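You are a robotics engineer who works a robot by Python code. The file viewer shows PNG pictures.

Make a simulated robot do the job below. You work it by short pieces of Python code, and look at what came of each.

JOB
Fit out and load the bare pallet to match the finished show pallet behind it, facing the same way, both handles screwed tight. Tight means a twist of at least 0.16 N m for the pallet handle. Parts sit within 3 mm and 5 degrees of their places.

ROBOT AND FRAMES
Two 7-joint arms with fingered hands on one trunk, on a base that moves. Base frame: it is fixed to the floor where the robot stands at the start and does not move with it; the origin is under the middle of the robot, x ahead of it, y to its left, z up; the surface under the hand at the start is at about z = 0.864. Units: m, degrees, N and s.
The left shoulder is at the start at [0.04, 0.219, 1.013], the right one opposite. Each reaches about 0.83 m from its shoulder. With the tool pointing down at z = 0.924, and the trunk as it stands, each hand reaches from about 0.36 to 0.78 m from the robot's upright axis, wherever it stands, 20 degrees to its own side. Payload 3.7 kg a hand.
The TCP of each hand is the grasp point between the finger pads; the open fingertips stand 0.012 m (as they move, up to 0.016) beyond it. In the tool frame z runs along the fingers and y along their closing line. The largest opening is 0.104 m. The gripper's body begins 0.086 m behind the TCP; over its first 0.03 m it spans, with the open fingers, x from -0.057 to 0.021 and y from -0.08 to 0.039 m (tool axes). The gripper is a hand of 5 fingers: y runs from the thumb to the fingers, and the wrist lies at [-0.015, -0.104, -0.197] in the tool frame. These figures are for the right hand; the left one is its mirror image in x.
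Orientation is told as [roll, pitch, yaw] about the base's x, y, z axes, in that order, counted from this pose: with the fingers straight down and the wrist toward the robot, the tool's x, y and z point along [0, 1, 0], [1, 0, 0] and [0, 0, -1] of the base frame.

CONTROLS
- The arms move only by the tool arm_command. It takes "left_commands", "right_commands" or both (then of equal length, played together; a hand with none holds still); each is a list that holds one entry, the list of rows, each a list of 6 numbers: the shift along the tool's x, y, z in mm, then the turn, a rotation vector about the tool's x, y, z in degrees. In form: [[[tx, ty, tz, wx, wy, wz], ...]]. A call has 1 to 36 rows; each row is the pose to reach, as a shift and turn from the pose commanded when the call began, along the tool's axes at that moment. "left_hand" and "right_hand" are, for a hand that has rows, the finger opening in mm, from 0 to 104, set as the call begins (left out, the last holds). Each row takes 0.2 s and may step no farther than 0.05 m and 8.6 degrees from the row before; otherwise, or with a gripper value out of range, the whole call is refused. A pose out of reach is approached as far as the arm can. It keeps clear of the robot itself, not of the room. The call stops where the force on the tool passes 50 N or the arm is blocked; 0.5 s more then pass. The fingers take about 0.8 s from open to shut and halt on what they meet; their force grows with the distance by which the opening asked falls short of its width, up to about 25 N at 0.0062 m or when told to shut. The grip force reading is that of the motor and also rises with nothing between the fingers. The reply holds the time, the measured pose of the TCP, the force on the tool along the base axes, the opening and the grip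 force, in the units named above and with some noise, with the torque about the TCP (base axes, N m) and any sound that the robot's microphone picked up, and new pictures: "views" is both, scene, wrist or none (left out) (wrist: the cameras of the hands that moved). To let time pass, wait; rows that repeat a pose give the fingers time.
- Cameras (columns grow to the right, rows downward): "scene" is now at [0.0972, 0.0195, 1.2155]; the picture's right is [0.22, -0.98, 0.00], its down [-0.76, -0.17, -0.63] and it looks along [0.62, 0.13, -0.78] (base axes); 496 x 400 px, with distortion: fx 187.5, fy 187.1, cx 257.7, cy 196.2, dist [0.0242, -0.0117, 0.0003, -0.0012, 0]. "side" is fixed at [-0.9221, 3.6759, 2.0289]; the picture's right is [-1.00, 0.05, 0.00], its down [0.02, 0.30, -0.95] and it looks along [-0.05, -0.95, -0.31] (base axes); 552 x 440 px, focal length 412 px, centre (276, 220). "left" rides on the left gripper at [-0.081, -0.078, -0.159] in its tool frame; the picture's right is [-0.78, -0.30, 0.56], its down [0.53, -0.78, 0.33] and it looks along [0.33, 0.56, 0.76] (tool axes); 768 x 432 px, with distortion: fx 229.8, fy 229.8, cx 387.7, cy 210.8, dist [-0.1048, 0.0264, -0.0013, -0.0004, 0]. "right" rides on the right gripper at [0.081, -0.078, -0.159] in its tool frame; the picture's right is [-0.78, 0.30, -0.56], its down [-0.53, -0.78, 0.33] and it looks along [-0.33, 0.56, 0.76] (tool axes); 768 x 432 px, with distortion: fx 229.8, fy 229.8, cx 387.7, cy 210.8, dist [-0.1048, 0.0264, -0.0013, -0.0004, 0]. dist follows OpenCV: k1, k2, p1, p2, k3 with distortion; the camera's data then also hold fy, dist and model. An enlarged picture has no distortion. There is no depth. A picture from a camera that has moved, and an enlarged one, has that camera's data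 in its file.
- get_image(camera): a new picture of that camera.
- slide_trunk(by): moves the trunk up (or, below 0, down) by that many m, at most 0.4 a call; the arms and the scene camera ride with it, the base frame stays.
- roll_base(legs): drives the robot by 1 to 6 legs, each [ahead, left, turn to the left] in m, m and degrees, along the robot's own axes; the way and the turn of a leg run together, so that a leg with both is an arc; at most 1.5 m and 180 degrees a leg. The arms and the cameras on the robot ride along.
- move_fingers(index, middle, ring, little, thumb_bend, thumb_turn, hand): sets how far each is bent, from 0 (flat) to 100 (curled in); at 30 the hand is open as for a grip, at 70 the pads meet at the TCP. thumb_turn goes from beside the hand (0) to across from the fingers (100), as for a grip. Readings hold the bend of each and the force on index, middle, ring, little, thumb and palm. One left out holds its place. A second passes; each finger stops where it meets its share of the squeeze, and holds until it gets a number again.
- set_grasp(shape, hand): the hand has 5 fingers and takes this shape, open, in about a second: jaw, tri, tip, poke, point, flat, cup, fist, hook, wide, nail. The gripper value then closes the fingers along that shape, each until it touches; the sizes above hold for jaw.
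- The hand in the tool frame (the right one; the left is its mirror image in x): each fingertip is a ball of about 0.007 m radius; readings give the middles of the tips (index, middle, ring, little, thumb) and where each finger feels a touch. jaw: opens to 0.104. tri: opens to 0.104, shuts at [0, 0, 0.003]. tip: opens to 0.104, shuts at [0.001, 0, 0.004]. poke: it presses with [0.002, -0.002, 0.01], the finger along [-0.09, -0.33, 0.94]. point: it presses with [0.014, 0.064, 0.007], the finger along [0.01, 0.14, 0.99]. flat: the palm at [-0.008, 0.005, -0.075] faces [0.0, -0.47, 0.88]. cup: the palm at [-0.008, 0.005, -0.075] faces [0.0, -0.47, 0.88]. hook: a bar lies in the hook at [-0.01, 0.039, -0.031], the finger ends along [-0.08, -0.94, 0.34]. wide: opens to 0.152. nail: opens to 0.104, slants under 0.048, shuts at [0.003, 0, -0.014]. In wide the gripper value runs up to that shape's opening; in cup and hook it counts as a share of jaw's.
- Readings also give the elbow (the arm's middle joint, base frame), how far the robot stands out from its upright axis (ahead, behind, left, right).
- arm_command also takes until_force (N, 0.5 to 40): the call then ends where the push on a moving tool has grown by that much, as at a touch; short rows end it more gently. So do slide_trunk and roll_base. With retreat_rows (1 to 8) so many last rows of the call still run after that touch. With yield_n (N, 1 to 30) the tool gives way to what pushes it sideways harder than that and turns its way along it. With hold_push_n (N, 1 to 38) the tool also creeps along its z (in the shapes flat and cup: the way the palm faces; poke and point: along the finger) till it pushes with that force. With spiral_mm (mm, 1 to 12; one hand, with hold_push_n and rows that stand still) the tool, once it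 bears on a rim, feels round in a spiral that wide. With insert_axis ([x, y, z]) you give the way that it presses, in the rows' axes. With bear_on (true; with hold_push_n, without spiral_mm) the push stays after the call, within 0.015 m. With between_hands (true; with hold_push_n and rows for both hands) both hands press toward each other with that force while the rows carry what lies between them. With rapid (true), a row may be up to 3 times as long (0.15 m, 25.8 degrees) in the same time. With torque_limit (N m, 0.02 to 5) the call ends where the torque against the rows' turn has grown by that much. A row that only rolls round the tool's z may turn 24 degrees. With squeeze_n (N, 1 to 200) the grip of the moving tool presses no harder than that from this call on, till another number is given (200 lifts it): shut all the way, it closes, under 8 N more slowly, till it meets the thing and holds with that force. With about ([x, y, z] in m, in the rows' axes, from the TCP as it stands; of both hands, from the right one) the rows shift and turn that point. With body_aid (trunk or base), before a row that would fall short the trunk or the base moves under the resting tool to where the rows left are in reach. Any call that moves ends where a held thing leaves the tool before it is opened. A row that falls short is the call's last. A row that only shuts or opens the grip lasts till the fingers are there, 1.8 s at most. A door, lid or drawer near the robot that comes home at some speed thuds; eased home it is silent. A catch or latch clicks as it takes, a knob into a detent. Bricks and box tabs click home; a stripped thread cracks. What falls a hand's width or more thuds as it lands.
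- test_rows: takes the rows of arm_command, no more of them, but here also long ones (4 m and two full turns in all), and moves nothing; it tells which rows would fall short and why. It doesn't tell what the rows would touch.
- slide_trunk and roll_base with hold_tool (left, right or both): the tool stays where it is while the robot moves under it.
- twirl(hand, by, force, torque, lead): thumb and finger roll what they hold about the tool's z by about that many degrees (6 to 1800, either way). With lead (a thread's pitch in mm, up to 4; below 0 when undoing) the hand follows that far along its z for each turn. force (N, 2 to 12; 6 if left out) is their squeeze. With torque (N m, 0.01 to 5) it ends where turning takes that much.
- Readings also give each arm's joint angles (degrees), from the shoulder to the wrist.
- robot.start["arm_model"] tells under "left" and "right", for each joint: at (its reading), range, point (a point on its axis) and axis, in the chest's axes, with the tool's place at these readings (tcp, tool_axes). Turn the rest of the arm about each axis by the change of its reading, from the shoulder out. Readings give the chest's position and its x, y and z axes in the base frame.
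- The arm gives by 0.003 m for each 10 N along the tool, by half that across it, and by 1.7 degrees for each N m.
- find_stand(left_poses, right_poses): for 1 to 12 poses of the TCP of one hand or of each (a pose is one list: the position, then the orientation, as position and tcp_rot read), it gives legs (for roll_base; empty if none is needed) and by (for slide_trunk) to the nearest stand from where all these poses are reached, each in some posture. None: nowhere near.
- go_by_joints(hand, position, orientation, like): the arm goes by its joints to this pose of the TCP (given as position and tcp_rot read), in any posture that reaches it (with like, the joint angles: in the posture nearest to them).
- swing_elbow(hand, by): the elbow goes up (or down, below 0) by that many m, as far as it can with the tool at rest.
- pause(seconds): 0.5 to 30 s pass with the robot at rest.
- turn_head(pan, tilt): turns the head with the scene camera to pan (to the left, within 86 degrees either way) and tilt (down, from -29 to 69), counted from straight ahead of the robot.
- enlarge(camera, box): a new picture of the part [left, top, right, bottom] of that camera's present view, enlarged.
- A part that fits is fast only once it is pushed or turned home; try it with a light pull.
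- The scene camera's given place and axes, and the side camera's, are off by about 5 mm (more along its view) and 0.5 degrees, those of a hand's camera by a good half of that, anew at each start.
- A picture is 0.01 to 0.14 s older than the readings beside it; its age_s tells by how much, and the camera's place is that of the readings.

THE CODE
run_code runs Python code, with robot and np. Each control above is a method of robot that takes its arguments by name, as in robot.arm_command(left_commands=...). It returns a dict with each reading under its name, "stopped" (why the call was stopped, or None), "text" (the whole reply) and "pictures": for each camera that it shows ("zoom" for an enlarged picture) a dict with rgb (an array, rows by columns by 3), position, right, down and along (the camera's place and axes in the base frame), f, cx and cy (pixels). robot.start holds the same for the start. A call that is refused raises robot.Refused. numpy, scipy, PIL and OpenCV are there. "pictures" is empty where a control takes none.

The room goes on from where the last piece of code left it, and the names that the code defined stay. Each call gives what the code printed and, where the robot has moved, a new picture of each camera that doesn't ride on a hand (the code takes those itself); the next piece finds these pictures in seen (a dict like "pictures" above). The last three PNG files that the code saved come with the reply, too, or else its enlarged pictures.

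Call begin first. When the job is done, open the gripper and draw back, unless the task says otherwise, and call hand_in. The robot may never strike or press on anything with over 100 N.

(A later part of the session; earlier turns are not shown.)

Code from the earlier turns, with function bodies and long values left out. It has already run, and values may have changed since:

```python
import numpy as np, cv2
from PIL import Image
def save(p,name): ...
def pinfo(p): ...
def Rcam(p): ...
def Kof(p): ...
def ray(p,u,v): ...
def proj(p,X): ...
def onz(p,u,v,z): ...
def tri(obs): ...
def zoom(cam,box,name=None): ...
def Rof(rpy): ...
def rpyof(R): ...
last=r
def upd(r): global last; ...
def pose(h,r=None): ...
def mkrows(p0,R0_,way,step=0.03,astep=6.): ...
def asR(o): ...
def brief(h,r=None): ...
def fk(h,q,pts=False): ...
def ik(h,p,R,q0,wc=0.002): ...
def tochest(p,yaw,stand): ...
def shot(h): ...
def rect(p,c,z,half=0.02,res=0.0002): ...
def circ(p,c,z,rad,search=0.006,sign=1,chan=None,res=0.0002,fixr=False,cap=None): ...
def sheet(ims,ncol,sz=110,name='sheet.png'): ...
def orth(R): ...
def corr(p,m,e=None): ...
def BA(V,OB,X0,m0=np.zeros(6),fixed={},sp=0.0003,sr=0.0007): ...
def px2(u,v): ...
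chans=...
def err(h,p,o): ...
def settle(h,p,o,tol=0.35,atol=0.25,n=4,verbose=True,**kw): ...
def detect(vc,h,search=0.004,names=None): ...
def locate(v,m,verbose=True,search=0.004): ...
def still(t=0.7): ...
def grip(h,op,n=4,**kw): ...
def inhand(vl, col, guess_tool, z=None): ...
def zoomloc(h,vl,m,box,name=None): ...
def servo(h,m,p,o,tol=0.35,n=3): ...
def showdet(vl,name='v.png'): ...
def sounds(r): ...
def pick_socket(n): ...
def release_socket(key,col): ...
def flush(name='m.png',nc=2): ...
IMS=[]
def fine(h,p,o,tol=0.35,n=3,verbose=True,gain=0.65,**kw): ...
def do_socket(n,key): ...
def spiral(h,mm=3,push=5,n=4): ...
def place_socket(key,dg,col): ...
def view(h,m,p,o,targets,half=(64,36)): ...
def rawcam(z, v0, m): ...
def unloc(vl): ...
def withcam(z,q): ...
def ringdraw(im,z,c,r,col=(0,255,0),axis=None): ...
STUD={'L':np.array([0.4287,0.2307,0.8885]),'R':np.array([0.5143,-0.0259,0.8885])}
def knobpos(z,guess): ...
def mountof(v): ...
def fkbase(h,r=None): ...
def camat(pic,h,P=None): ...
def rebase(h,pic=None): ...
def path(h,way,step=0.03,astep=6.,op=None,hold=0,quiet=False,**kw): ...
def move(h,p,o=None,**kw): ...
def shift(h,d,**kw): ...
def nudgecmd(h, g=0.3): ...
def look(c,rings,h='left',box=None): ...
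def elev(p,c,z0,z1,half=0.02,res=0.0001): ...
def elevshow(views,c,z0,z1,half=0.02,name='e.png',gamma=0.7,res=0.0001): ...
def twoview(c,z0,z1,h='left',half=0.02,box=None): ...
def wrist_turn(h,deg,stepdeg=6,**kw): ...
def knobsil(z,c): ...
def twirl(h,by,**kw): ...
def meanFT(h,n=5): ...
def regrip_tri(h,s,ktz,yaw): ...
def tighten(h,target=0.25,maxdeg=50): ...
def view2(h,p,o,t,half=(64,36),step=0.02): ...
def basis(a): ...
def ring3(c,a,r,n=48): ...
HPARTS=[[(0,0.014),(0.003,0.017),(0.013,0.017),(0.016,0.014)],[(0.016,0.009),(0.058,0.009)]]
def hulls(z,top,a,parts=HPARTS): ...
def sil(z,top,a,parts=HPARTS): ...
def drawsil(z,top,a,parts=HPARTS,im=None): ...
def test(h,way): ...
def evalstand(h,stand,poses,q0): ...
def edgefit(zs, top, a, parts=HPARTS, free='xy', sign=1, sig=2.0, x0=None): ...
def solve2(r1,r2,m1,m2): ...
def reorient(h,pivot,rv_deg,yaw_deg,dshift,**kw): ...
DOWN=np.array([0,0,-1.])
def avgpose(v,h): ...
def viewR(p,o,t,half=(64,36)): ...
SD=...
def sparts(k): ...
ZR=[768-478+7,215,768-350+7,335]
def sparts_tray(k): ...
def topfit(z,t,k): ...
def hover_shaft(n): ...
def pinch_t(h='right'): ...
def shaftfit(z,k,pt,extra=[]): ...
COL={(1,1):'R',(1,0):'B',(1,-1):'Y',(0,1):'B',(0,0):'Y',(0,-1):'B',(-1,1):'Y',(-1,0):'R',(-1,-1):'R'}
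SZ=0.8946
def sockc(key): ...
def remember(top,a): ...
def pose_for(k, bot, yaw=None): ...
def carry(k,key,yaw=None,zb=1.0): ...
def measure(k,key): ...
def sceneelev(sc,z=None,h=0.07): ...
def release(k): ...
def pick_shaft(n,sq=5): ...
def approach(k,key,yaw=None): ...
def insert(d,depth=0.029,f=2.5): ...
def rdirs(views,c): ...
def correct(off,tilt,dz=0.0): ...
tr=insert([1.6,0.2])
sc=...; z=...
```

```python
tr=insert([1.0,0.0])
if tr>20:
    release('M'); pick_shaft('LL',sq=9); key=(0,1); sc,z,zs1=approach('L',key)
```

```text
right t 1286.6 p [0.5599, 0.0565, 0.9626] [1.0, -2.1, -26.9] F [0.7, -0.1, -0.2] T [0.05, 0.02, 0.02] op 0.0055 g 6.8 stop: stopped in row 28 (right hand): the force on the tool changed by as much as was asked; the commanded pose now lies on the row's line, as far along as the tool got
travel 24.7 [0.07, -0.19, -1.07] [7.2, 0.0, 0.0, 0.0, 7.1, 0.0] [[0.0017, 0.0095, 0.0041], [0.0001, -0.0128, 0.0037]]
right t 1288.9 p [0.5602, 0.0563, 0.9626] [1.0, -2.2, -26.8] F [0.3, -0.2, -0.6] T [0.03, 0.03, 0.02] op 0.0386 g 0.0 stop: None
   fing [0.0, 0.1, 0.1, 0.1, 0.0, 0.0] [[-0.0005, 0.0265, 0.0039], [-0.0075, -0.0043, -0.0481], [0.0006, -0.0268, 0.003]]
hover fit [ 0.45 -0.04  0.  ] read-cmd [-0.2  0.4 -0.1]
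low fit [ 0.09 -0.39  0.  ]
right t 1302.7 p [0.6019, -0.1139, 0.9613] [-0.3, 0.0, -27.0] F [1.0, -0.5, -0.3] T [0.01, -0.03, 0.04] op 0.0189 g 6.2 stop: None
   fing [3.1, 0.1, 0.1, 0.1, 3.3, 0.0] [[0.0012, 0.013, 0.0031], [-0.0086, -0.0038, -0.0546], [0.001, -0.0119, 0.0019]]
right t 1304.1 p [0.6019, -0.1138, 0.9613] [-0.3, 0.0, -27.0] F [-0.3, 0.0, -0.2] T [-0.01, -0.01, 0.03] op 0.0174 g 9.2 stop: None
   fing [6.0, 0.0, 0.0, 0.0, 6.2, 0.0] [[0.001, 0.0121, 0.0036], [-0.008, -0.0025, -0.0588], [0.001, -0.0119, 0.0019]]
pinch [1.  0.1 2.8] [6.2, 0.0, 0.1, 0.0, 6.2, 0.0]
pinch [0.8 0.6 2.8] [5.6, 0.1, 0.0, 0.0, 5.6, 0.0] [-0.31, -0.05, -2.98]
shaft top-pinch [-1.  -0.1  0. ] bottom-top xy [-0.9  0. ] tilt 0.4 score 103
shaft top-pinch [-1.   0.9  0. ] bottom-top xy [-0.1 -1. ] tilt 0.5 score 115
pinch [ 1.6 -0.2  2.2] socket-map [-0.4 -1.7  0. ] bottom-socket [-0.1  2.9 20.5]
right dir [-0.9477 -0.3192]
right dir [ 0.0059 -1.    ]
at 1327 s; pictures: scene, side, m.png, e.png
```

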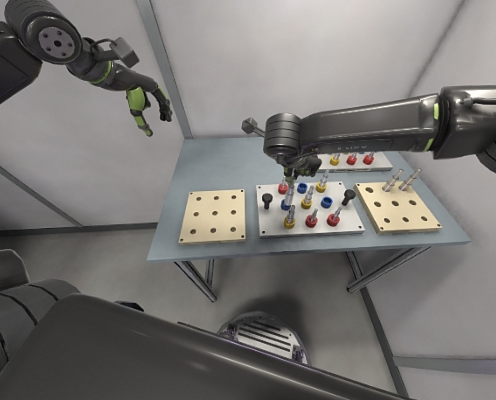

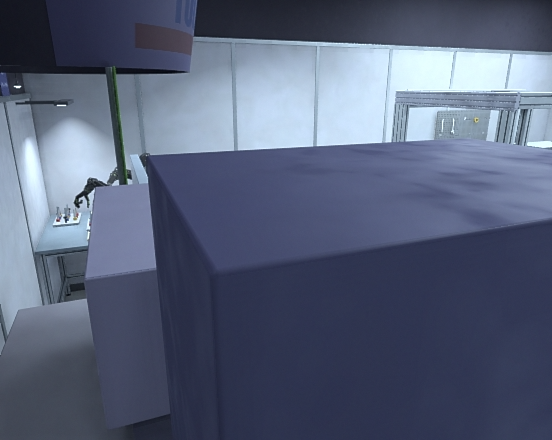

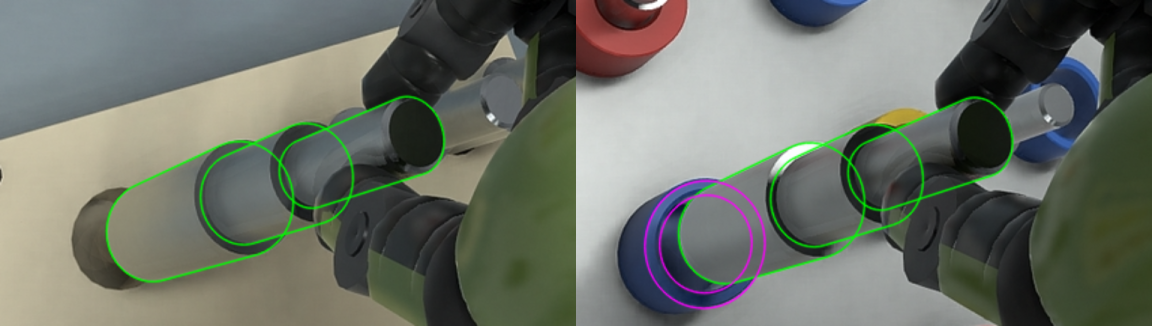

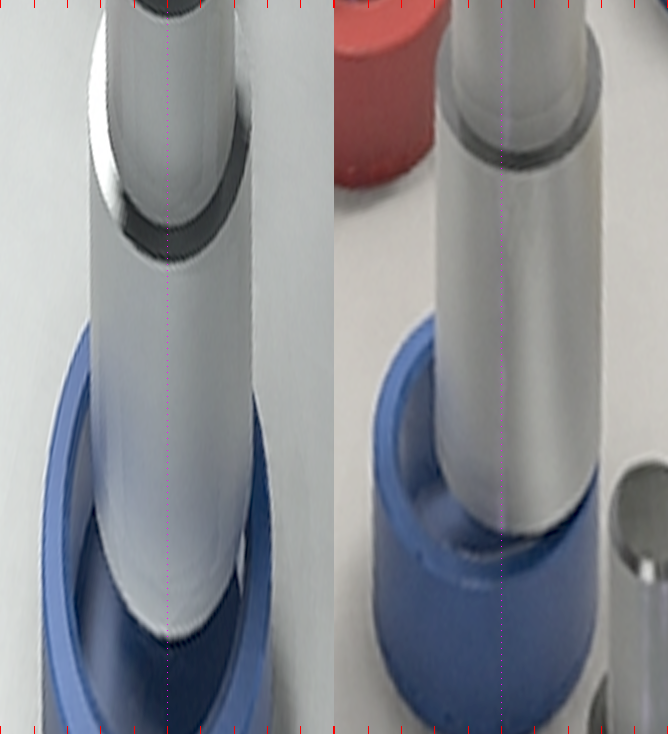

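```python
correct((2.25,4.9),(0.0,0.0)); print(last['right_finger forces'],last['right_fingertips'][0],last['right_fingertips'][4])
z=camat(zoom('right',ZR),'right'); zs1=sceneelev(sc,z,0.08)
```

```text
offset [-0.72 -4.9 ] tilt [-0. -0.]
[6.9, 0.1, 0.0, 0.0, 6.9, 0.1] [0.0015, 0.0116, 0.0023] [0.0009, -0.0128, 0.0027]
right dir [-0.9538 -0.3005]
right dir [ 0.0056 -1.    ]
at 1329 s; pictures: scene, side, e.png
```

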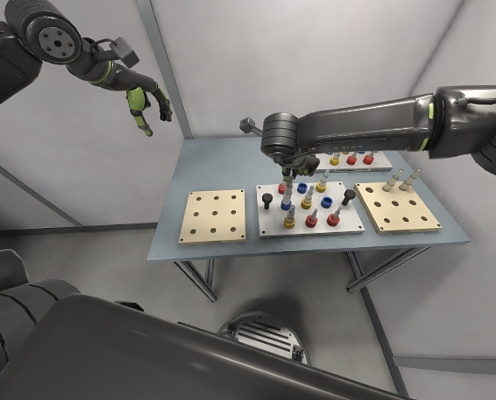

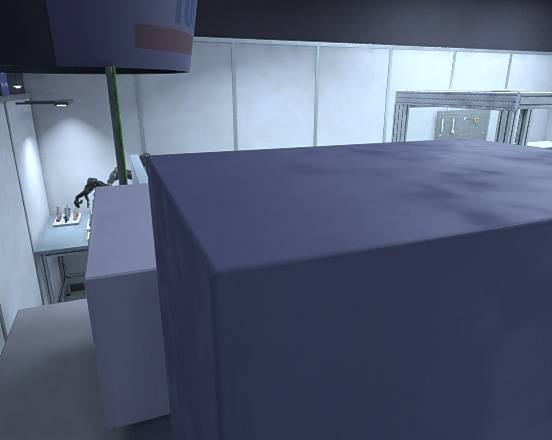

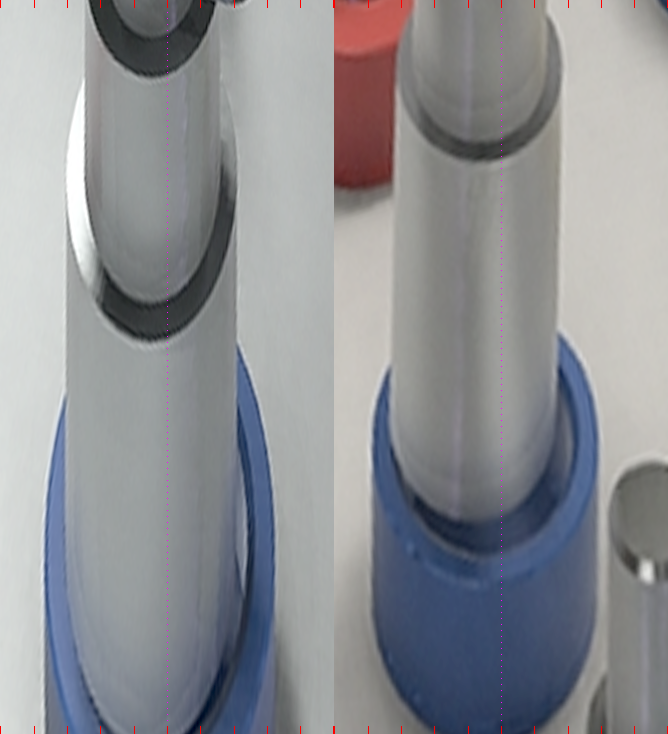

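```python
ims=[]
for i in range(4):
    still(0.5+0.13*i); u=proj(zs1,sc)[0]; S=robot.get_image(camera='scene')['pictures']['scene']; u=proj(S,sc+[0,0,0.02])[0]; zz=zoom('scene',[u[0]-35,u[1]-28,u[0]+35,u[1]+28])
    im=elev(zz,sc,0.86,0.97,0.025,0.00015)[0]; im=(255*(im/255.)**0.7).astype(np.uint8); im[::6,166]=(255,0,255); ims.append(im)
Image.fromarray(np.hstack(ims)).save('m.png')
z=camat(zoom('right',ZR),'right'); zs1=sceneelev(sc,z,0.08)
```

```text
right dir [-0.9538 -0.3005]
right dir [ 0.0056 -1.    ]
at 1332 s; pictures: scene, side, m.png, e.png
```

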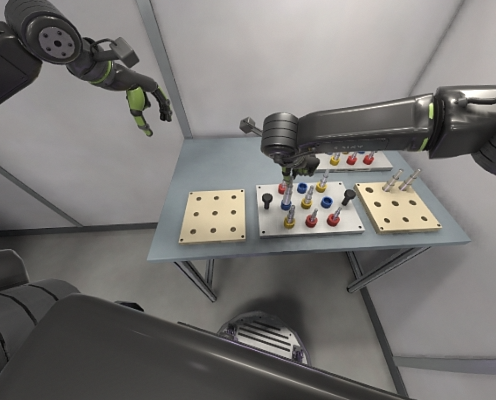

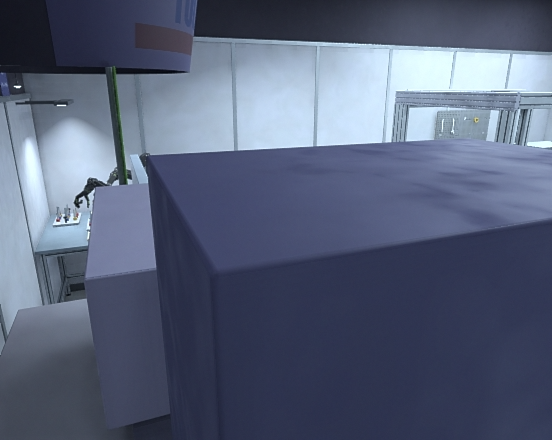

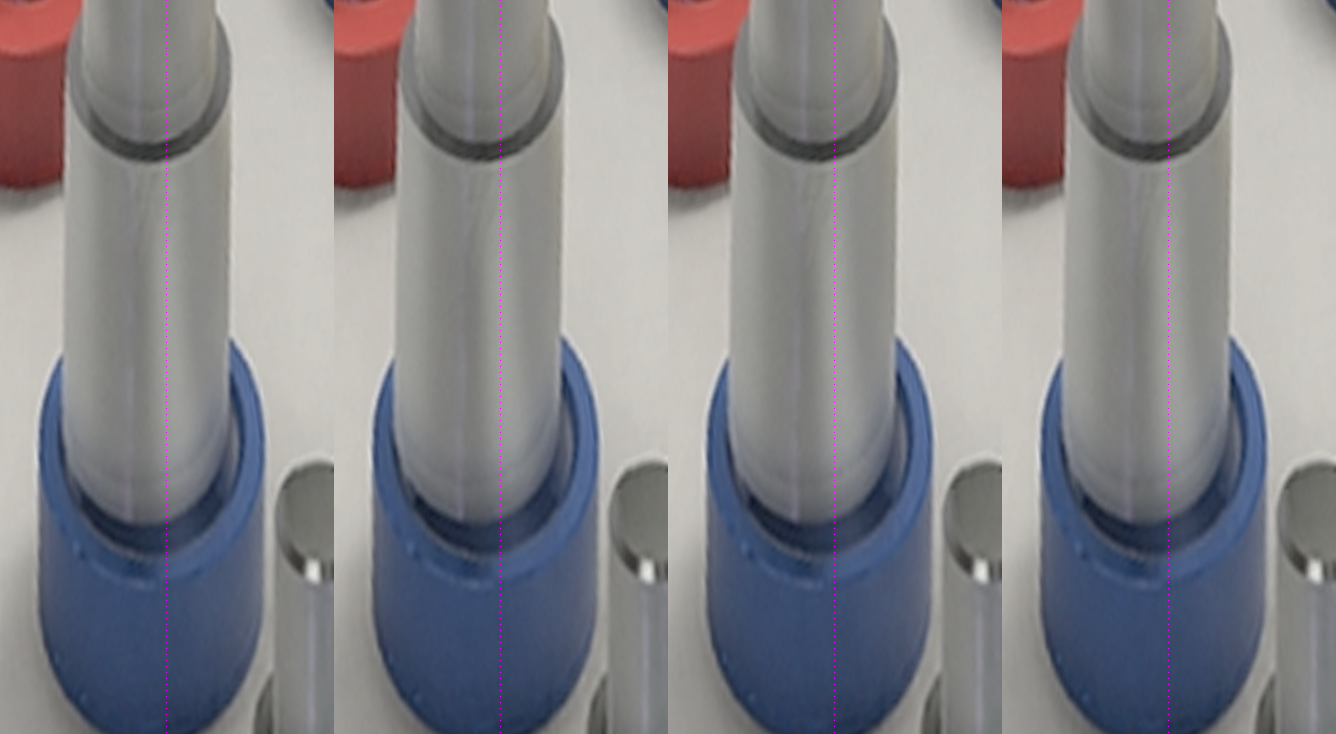

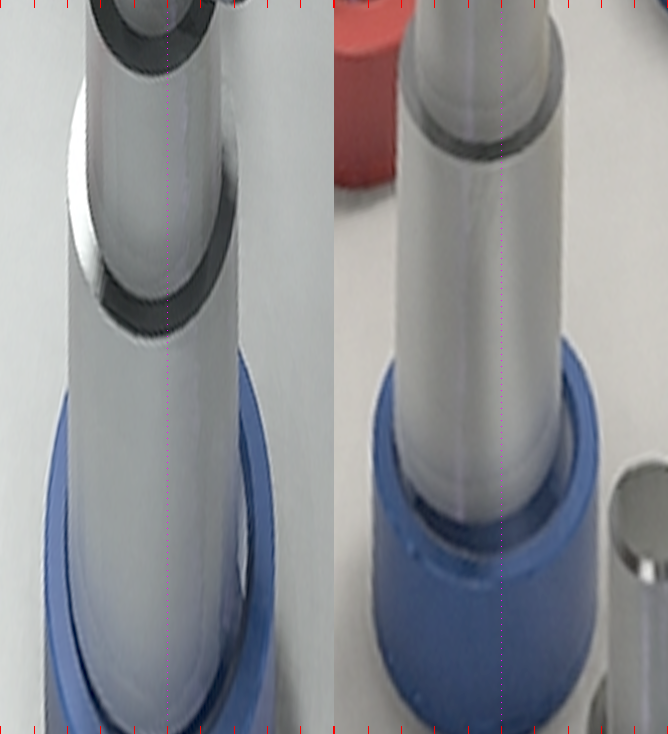

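```python
def measure(k,key):
    pt=pinch_t(); z=camat(zoom('right',ZR),'right'); top,a=shaftfit(z,k,pt); remember(top,a); s=sockc(key); sc=s.copy()
    b=top+a*SD[k]['L']; print('pinch',(pt*1000).round(1),'bottom-socket',((b-sc)*1000).round(1))
    im=drawsil(z,top,a,sparts(k)); ringdraw(im,z,sc,0.0168,(255,0,255)); IMS.append(cv2.resize(im[20:260,180:604],(768,435)))
    return sc,b,z
tr=insert([-0.5,-0.9])
if tr>19:
    release('L'); pick_shaft('LM',sq=10); key=(1,0); sc,z,zs1=approach('L',key)
```

```text
right t 1338.1 p [0.4496, 0.1687, 0.9858] [0.6, 0.0, -27.1] F [-0.6, -0.1, -0.8] T [-0.03, -0.03, -0.03] op 0.0128 g 9.1 stop: stopped in row 25 (right hand): the force on the tool changed by as much as was asked; the commanded pose now lies on the row's line, as far along as the tool got
travel 21.9 [-0.17, 0.06, -2.11] [7.0, 0.1, 0.0, 0.0, 7.1, 0.0] [[0.0015, 0.0116, 0.0023], [0.002, -0.0116, 0.0029]]
right t 1340.5 p [0.449, 0.1694, 0.9861] [0.6, 0.0, -27.1] F [-0.6, 0.1, 0.0] T [0.02, -0.02, 0.01] op 0.0404 g 0.0 stop: None
   fing [0.1, 0.0, 0.1, 0.1, 0.0, 0.0] [[0.0007, 0.0271, 0.0037], [-0.0094, -0.0037, -0.0472], [0.0006, -0.0277, 0.0029]]
hover fit [-0.47  1.17  0.  ] read-cmd [ 0.2 -1.8  1. ]
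low fit [-0.03  0.24  0.  ]
right t 1356.2 p [0.6215, -0.174, 0.962] [-0.1, 0.2, -27.1] F [0.1, -0.5, -0.2] T [-0.01, -0.02, -0.01] op 0.0201 g 0.2 stop: None
   fing [0.0, 0.0, 0.1, 0.0, 0.0, 0.1] [[-0.0002, 0.0166, 0.0038], [-0.0093, -0.0037, -0.047], [0.0003, -0.0166, 0.0036]]
right t 1358.3 p [0.6215, -0.1742, 0.9617] [-0.1, 0.2, -27.1] F [0.4, 0.5, 0.3] T [0.02, -0.02, -0.03] op 0.0125 g 9.8 stop: None
   fing [7.9, 0.0, 0.1, 0.1, 7.6, 0.1] [[0.001, 0.0108, 0.0028], [-0.0077, -0.0023, -0.057], [0.0, -0.0113, 0.0021]]
pinch [ 0.5 -0.2  2.4] [7.9, 0.0, 0.1, 0.1, 7.6, 0.1]
pinch [ 0.5 -0.2  2.4] [8.0, 0.0, 0.0, 0.0, 7.9, 0.0] [0.09, -0.17, -2.84]
shaft top-pinch [-0.3  1.7  0. ] bottom-top xy [ 0.1 -1.6] tilt 0.8 score 108
shaft top-pinch [0.2 2.  0. ] bottom-top xy [-4.   0.1] tilt 1.9 score 122
pinch [0.5 0.2 2.9] bottom-socket [-3.   0.2 19.5]
right dir [-0.9336 -0.3583]
right dir [-0.0835 -0.9965]
at 1381 s; pictures: scene, side, m.png, e.png
```

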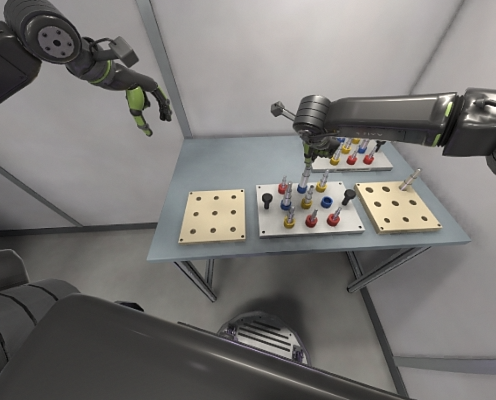

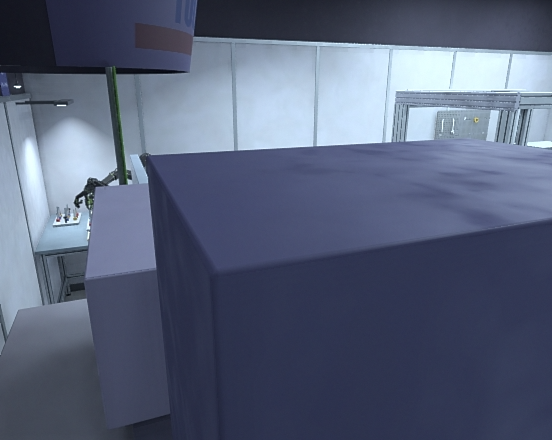

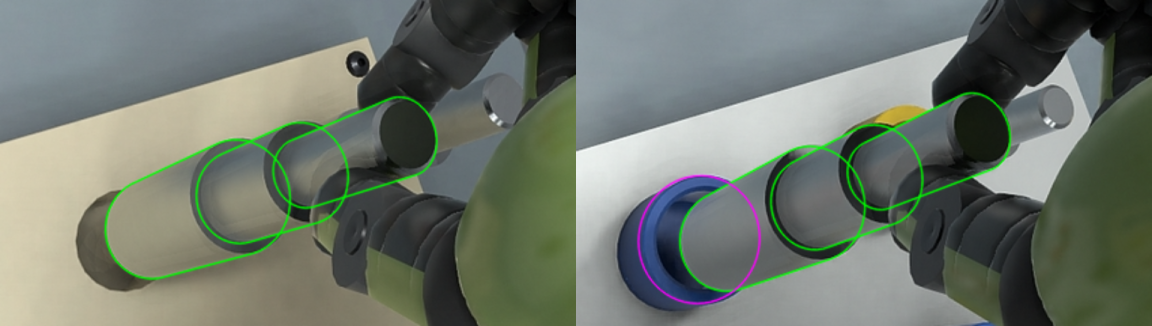

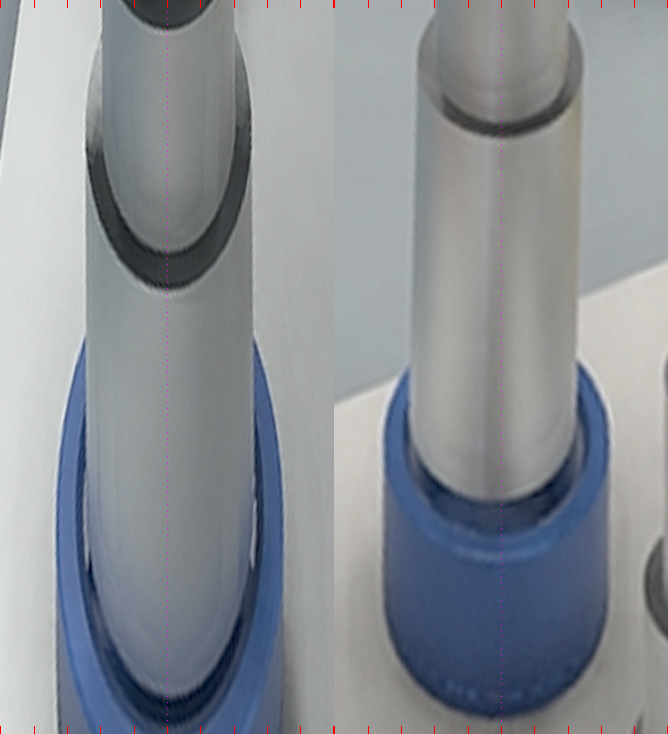

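```python
tr=insert([0.1,-0.2])
if tr>19:
    release('L'); pick_shaft('LR',sq=10); key=(0,-1); sc,z,zs1=approach('L',key)
```

```text
right t 1386.9 p [0.5383, 0.122, 0.985] [1.7, -0.9, -27.2] F [0.9, 0.4, -1.7] T [0.0, 0.0, 0.01] op 0.0118 g 10.4 stop: stopped in row 26 (right hand): the force on the tool changed by as much as was asked; the commanded pose now lies on the row's line, as far along as the tool got
travel 23.0 [0.03, -0.23, -1.84] [7.4, 0.1, 0.1, 0.0, 7.4, 0.1] [[0.0013, 0.0121, 0.0034], [0.0003, -0.0126, 0.0018]]
right t 1389.2 p [0.5378, 0.1217, 0.9848] [1.7, -0.9, -27.2] F [-0.9, 0.5, -0.3] T [-0.03, 0.01, 0.02] op 0.0407 g 0.0 stop: None
   fing [0.0, 0.0, 0.0, 0.0, 0.1, 0.0] [[-0.0003, 0.0271, 0.0038], [-0.0086, -0.0041, -0.0467], [-0.0002, -0.0278, 0.0032]]
hover fit [-0.2   0.29  0.  ] read-cmd [1.3 0.5 0. ]
low fit [-0.1   0.62  0.  ]
right t 1406.4 p [0.6404, -0.233, 0.9619] [-0.1, 0.3, -26.5] F [-0.4, -0.7, 0.0] T [-0.02, 0.01, 0.0] op 0.0176 g 0.0 stop: None
   fing [0.0, 0.0, 0.1, 0.0, 0.0, 0.0] [[-0.0003, 0.0161, 0.0043], [-0.0087, -0.0042, -0.0463], [0.0009, -0.0171, 0.0025]]
right t 1408.1 p [0.6405, -0.2332, 0.9617] [-0.1, 0.3, -26.5] F [-0.6, -0.1, 0.7] T [-0.01, -0.05, 0.02] op 0.0105 g 4.1 stop: None
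   fing [3.9, 0.1, 0.0, 0.1, 3.6, 0.0] [[0.0015, 0.0122, 0.0039], [-0.0081, -0.0026, -0.0548], [0.0001, -0.0137, 0.0036]]
pinch [ 0.8 -0.7  3.8] [4.0, 0.0, 0.1, 0.0, 3.7, 0.1]
right t 1412.6 p [0.6417, -0.234, 0.9848] [-0.1, 0.3, -26.5] F [-0.3, -0.3, 0.0] T [-0.05, 0.02, 0.0] op 0.0 g 8.5 stop: stopped in row 13 (right hand): the held thing left the tool; the commanded pose is now the measured one
Traceback (most recent call last):
  File "code93", line 4, in <module>
    release('L'); pick_shaft('LR',sq=10); key=(0,-1); sc,z,zs1=approach('L',key)
                  ~~~~~~~~~~^^^^^^^^^^^^
  File "code82", line 10, in pick_shaft
    r=shift('right',[0,0,0.024],step=0.002,hold=1,until_force=5,quiet=True); assert not r['stopped']
                                                                                    ^^^^^^^^^^^^^^^^
AssertionError
at 1413 s; pictures: scene, side, 1335_zoom.png, 1338_zoom.png
```

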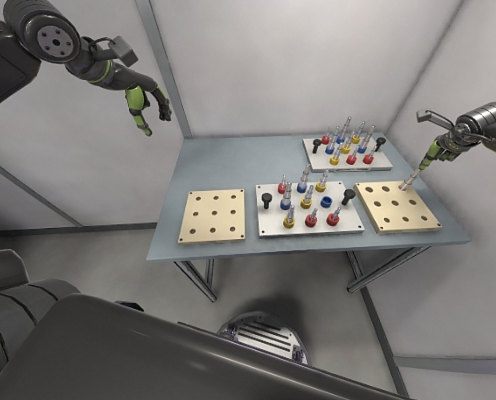

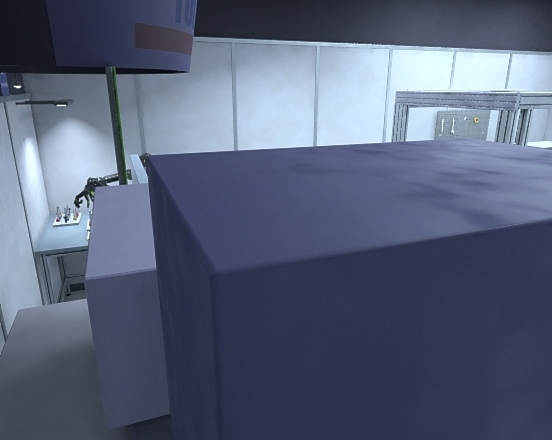

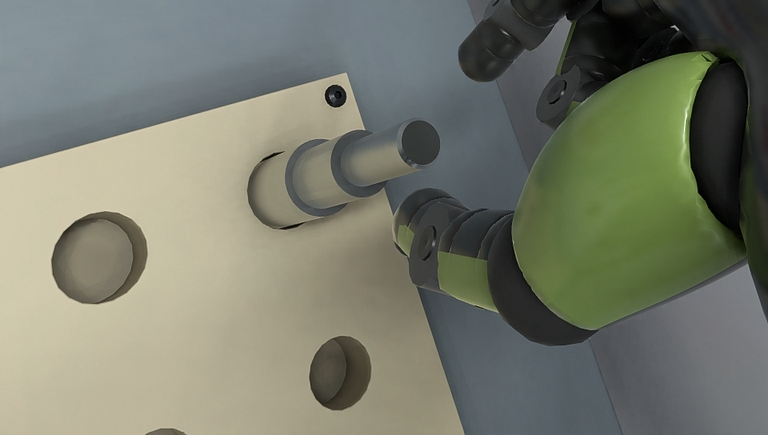

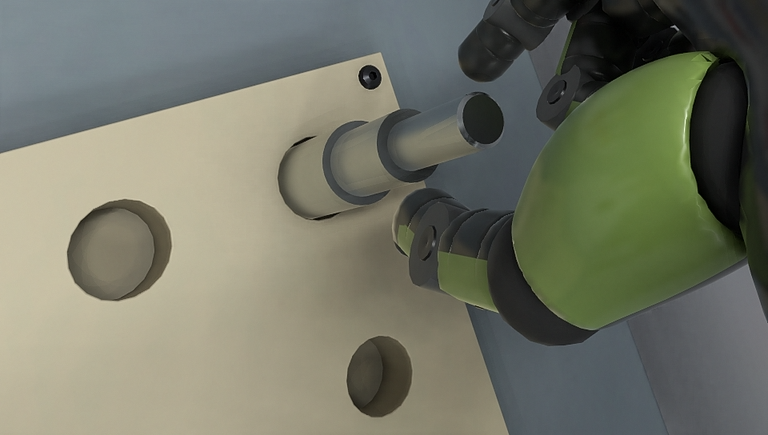

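```python
def pick_shaft(n,sq=5,need=2):
    k=n[0]; t2=hover_shaft(n); IMS.clear()
    grip('right',0,squeeze_n=sq,n=6)
    for i in range(5):
        if min(last['right_finger forces'][0],last['right_finger forces'][4])>need: break
        grip('right',0,squeeze_n=sq+0.5*(i+1),n=5)
    pt=pinch_t(); print('pinch',(pt*1000).round(1),last['right_finger forces'])
    assert min(last['right_finger forces'][0],last['right_finger forces'][4])>need
    r=shift('right',[0,0,0.024],step=0.002,hold=1,until_force=6,quiet=True); assert not r['stopped']
    shift('right',[0,0,0.02],step=0.005,hold=2,quiet=True); pt=pinch_t(); print('pinch',(pt*1000).round(1),last['right_finger forces'],last['right_mean force'])
    z=camat(zoom('right',ZR),'right'); top,a=shaftfit(z,k,pt); remember(top,a); im=drawsil(z,top,a,sparts(k)); IMS.append(cv2.resize(im[20:260,180:604],(768,435)))
grip('right',32,n=3)
pick_shaft('LR',sq=10,need=6.5); key=(0,-1); sc,z,zs1=approach('L',key)
```

```text
right t 1415.5 p [0.6402, -0.2328, 0.9847] [-0.1, 0.3, -26.5] F [0.5, 0.0, 0.2] T [-0.03, 0.0, 0.01] op 0.0321 g 0.0 stop: None
   fing [0.1, 0.0, 0.0, 0.1, 0.0, 0.0] [[-0.0002, 0.0232, 0.0036], [-0.0084, -0.0042, -0.047], [0.0002, -0.0245, 0.0026]]
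hover fit [ 0.45 -0.57  0.  ] read-cmd [ 0.2 -0.3 -0.8]
low fit [0.01 0.35 0.  ]
right t 1425.4 p [0.6399, -0.2336, 0.961] [0.2, -0.1, -26.9] F [0.8, -0.8, 0.3] T [-0.02, -0.02, 0.02] op 0.0078 g 9.8 stop: None
   fing [9.2, 0.0, 0.1, 0.2, 8.5, 0.0] [[0.0018, 0.0095, 0.0045], [-0.0083, -0.0027, -0.0579], [0.0002, -0.0143, 0.0028]]
pinch [ 1.  -2.4  3.6] [9.2, 0.0, 0.0, 0.0, 8.5, 0.0]
pinch [ 1.6 -2.3  3.7] [8.8, 0.0, 0.0, 0.1, 8.5, 0.0] [-0.13, -0.11, -2.98]
shaft top-pinch [0.2 0.8 0. ] bottom-top xy [-1.5 -1.2] tilt 0.9 score 99
shaft top-pinch [1.  1.2 0. ] bottom-top xy [-3.1  0.2] tilt 1.5 score 117
pinch [ 1.4 -2.2  3.6] bottom-socket [-2.4  0.4 20.1]
right dir [-0.9328 -0.3603]
right dir [-0.2804 -0.9599]
at 1448 s; pictures: scene, side, m.png, e.png
```

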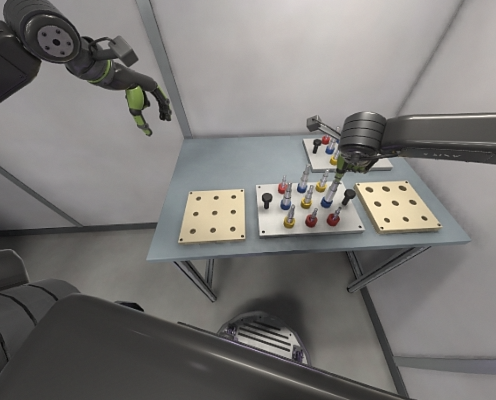

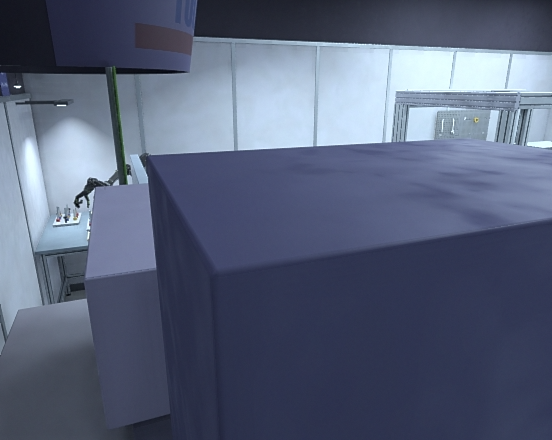

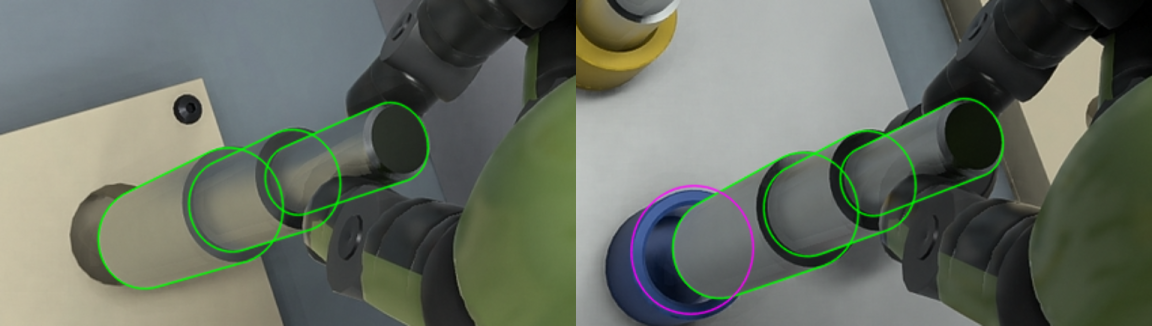

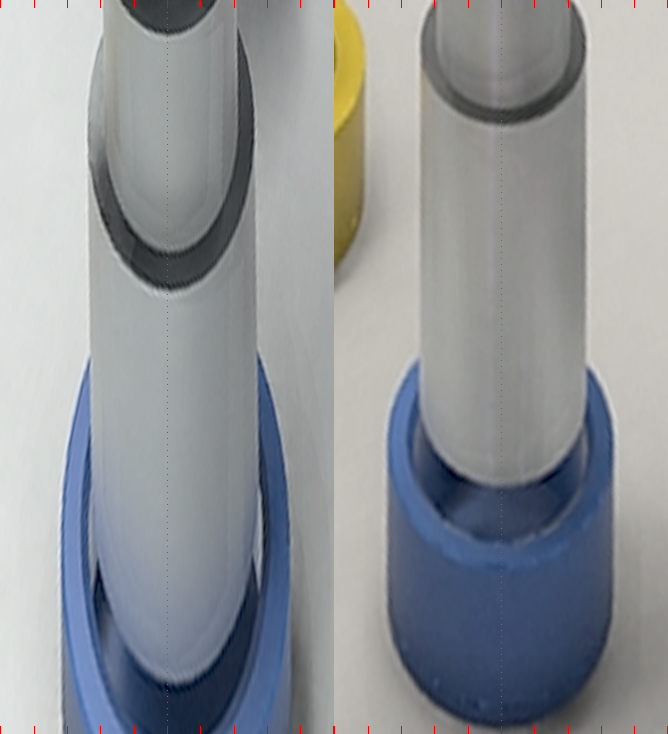

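```python
tr=insert([-0.4,0.5])
if tr>19:
    release('L'); shift('right',[0,0,0.04],step=0.012,hold=1,quiet=True)
    SC=np.array([0.80,-0.04,0.93]); PCc=np.array([0.471,0.102,0.93])
    v1,z1=viewR([0.36,-0.02,1.12],0,[PCc,SC],(100,70))
    v2,z2=viewR([0.55,-0.02,1.12],0,[PCc,SC],(110,75))
    Image.fromarray(np.vstack([np.hstack([z1[0]['rgb'],z1[1]['rgb']]),np.hstack([z2[0]['rgb'],z2[1]['rgb']])])).save('m.png')
```

```text
right t 1455.2 p [0.4947, 0.0328, 0.9847] [1.6, -1.8, -27.2] F [0.2, -0.3, -1.8] T [0.01, 0.03, -0.03] op 0.0074 g 10.0 stop: stopped in row 28 (right hand): the force on the tool changed by as much as was asked; the commanded pose now lies on the row's line, as far along as the tool got
travel 24.1 [-0.53, -0.05, -2.06] [8.6, 0.1, 0.0, 0.0, 8.8, 0.1] [[0.0018, 0.0095, 0.0045], [0.001, -0.0138, 0.0028]]
right t 1457.4 p [0.4942, 0.0331, 0.9844] [1.7, -1.8, -27.2] F [0.3, 1.0, 0.7] T [0.01, -0.02, 0.01] op 0.0413 g 0.1 stop: None
   fing [0.0, 0.0, 0.0, 0.0, 0.0, 0.0] [[-0.0001, 0.0269, 0.0034], [-0.0089, -0.0024, -0.0477], [0.0003, -0.0275, 0.0029]]
loc n 8 med 0.08 out ['P11'] tcp off mm [ 0.15 -0.58 -0.51] rot [ 0.02  0.07 -0.07]
loc n 12 med 0.15 out [] tcp off mm [-0.12  0.18  0.28] rot [-0.    0.09 -0.02]
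at 1469 s; pictures: scene, side, m.png
```

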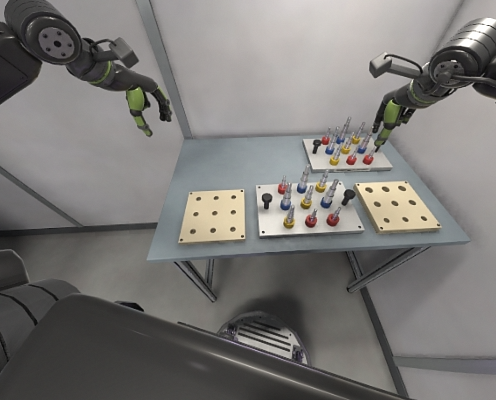

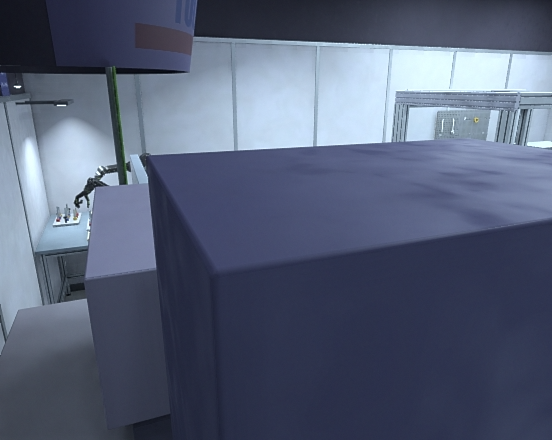

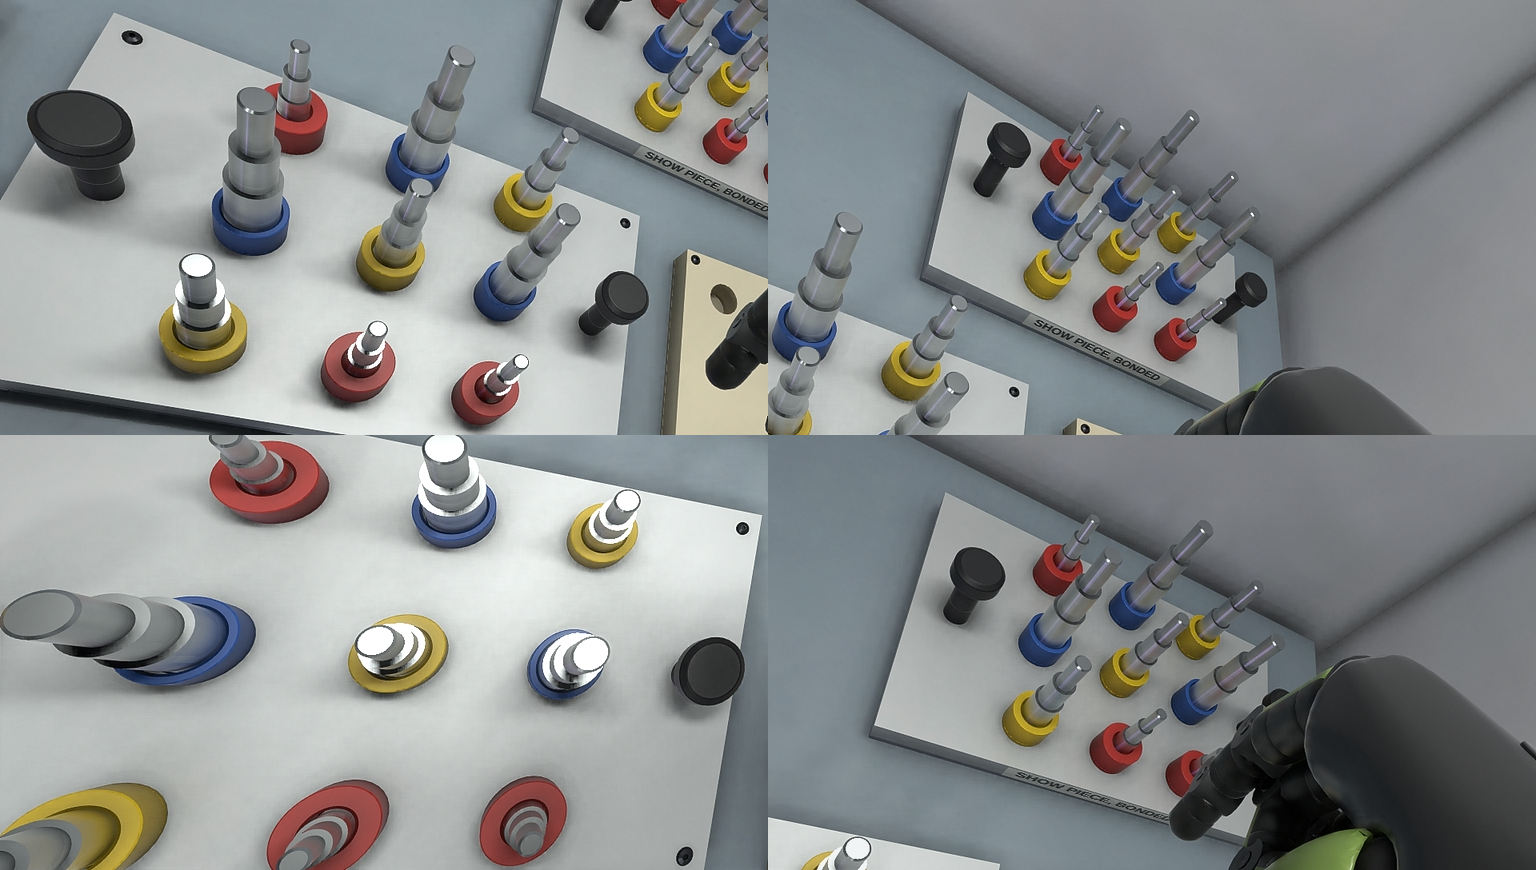

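```python
s1={(1,1):(1099,108),(0,1):(1123,123),(1,0):(1192,114),(1,-1):(1233,175),(0,0):(1174,190),(0,-1):(1252,212),(-1,1):(1102,208),(-1,0):(1158,266),'HL':(1010,137)}
s2={(1,1):(1093,519),(0,1):(1111,558),(1,0):(1206,526),(1,-1):(1257,585),(0,0):(1181,619),(0,-1):(1277,642),(-1,1):(1083,662),(-1,0):(1161,713),'HL':(979,567)}
for k in s1:
    P,e=tri([(z1[1],s1[k][0]-768,s1[k][1]),(z2[1],s2[k][0]-768,s2[k][1]-435)]); print('show',k,COL.get(k),P,np.array(e))
m1={(1,0):(462,55),(1,-1):(571,134),(0,1):(256,99),(0,0):(421,187),(0,-1):(569,212),(-1,0):(378,328),(-1,-1):(521,361),'HR':(624,295)}
m2={(1,0):(445,448),(1,-1):(627,500),(0,1):(41,614),(0,0):(376,640),(0,-1):(590,654),(-1,0):(294,861),(-1,-1):(527,846),'HR':(712,671)}
for k in m1:
    P,e=tri([(z1[0],*m1[k]),(z2[0],m2[k][0],m2[k][1]-435)]); print('mine',k,COL.get(k),P,np.array(e),((P-sockc(k))[:2]*1000).round(1) if k in COL else '')
im=z1[0]['rgb'].copy()
for k,cn in COL.items():
    kk={'R':'S','Y':'M','B':'L'}[cn]; zt_={'S':0.9515,'M':0.9715,'L':0.995}[kk]; c_=sockc(k)
    drawsil(z1[0],np.array([c_[0],c_[1],zt_]),DOWN,sparts(kk)[:2],im)
for s_ in STUD.values(): drawsil(z1[0],np.array([s_[0]-0.001,s_[1],0.9315]),DOWN,HPARTS,im)
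Image.fromarray(cv2.resize(im,None,fx=2,fy=2,interpolation=cv2.INTER_CUBIC)).save('m.png')
```

```text
show (1, 1) R [0.8545 0.0529 0.9509] [0.4 0.4]
show (0, 1) B [0.7846 0.0327 0.9957] [0.4 0.4]
show (1, 0) B [ 0.8824 -0.0141  0.9906] [0.5 0.5]
show (1, -1) Y [ 0.9002 -0.0811  0.9683] [0.2 0.2]
show (0, 0) Y [ 0.8116 -0.0344  0.968 ] [0.1 0.1]
show (0, -1) B [ 0.8297 -0.1007  0.9928] [0.8 0.8]
show (-1, 1) Y [0.7261 0.0111 0.9675] [0.1 0.1]
show (-1, 0) R [ 0.7481 -0.0567  0.9455] [0.3 0.3]
show HL None [0.7712 0.0954 0.9289] [0.2 0.2]
mine (1, 0) B [0.5379 0.1237 0.994 ] [0.1 0.1] [ 1.  -0.4]
mine (1, -1) Y [0.5593 0.0578 0.9715] [0.3 0.3] [-0.2 -0.5]
mine (0, 1) B [0.4491 0.1686 0.9941] [0. 0.] [0.8 0.3]
mine (0, 0) Y [0.4719 0.1021 0.9702] [0.1 0.1] [ 1.2 -0.6]
mine (0, -1) B [0.4928 0.037  0.9959] [0. 0.] [-0.4  0.6]
mine (-1, 0) R [0.4044 0.08   0.9515] [0.1 0.1] [ 0.1 -0.7]
mine (-1, -1) R [0.4262 0.0145 0.9531] [0.4 0.4] [-0.3  0.2]
mine HR None [ 0.5131 -0.0258  0.9285] [0.3 0.3]
at 1469 s; pictures: m.png
```

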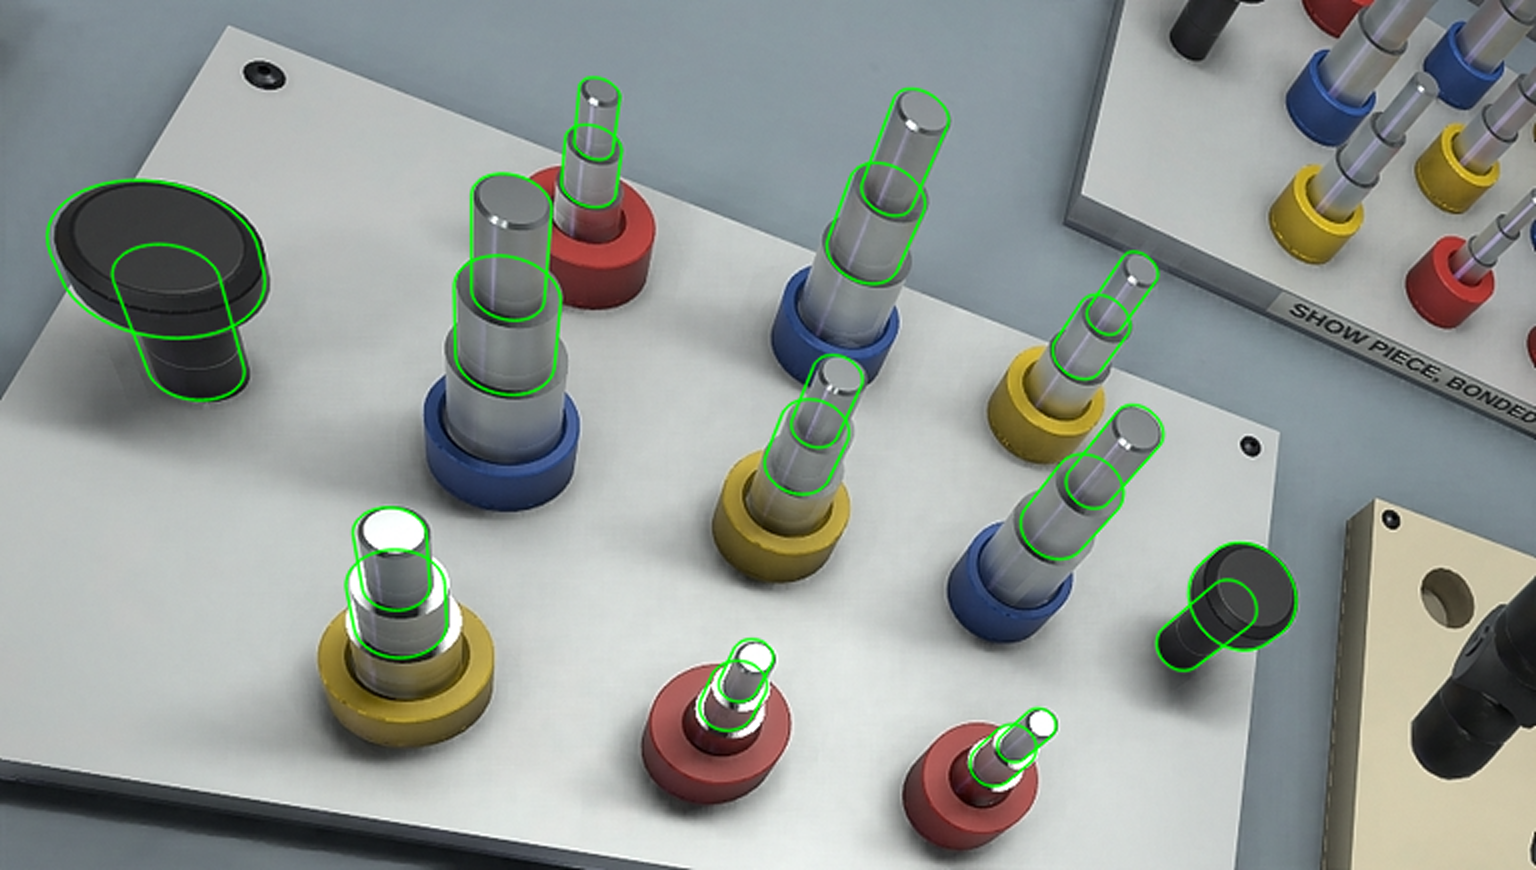

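```python
ims=[]
for (zz,uv,col,lab) in [(z2[1],(1116-768,742-435),'R','show'),(z1[0],None,'R',(1,1)),(z2[1],(1030-768,712-435),'Y','show'),(z1[0],None,'Y',(1,-1)),(z2[1],(1134-768,603-435),'B','show'),(z1[0],None,'B',(1,0))]:
    c_=onz(zz,*uv,SZ) if uv else sockc(lab)
    if uv:
        key_={'R':(-1,0),'Y':(-1,1),'B':(1,0)}[col]; tp=s2[key_]
        d=circ(zz,c_,SZ,0.0168,search=0.005,sign=-1,chan=chans[col],res=0.0002,fixr=True); c_=d['C']; print(col,c_)
    im,rt,xs,zs_=elev(zz,c_,0.85,1.01,0.022,0.0002); im=(255*(im/255.)**0.75).astype(np.uint8); im[::6,110]=(255,0,255)
    for z_ in np.arange(0.86,1.01,0.01): y=int((1.01-z_)/0.0002); im[y,::4]=(255,0,0); cv2.putText(im,f'{z_*1000:.0f}',(2,y-2),0,0.35,(255,0,0))
    ims.append(im)
Image.fromarray(np.hstack(ims)).save('e.png')
```

```text
R [ 0.7435 -0.0558  0.8946]
Y [0.7233 0.0112 0.8946]
B [ 0.8782 -0.0134  0.8946]
at 1469 s; pictures: e.png
```

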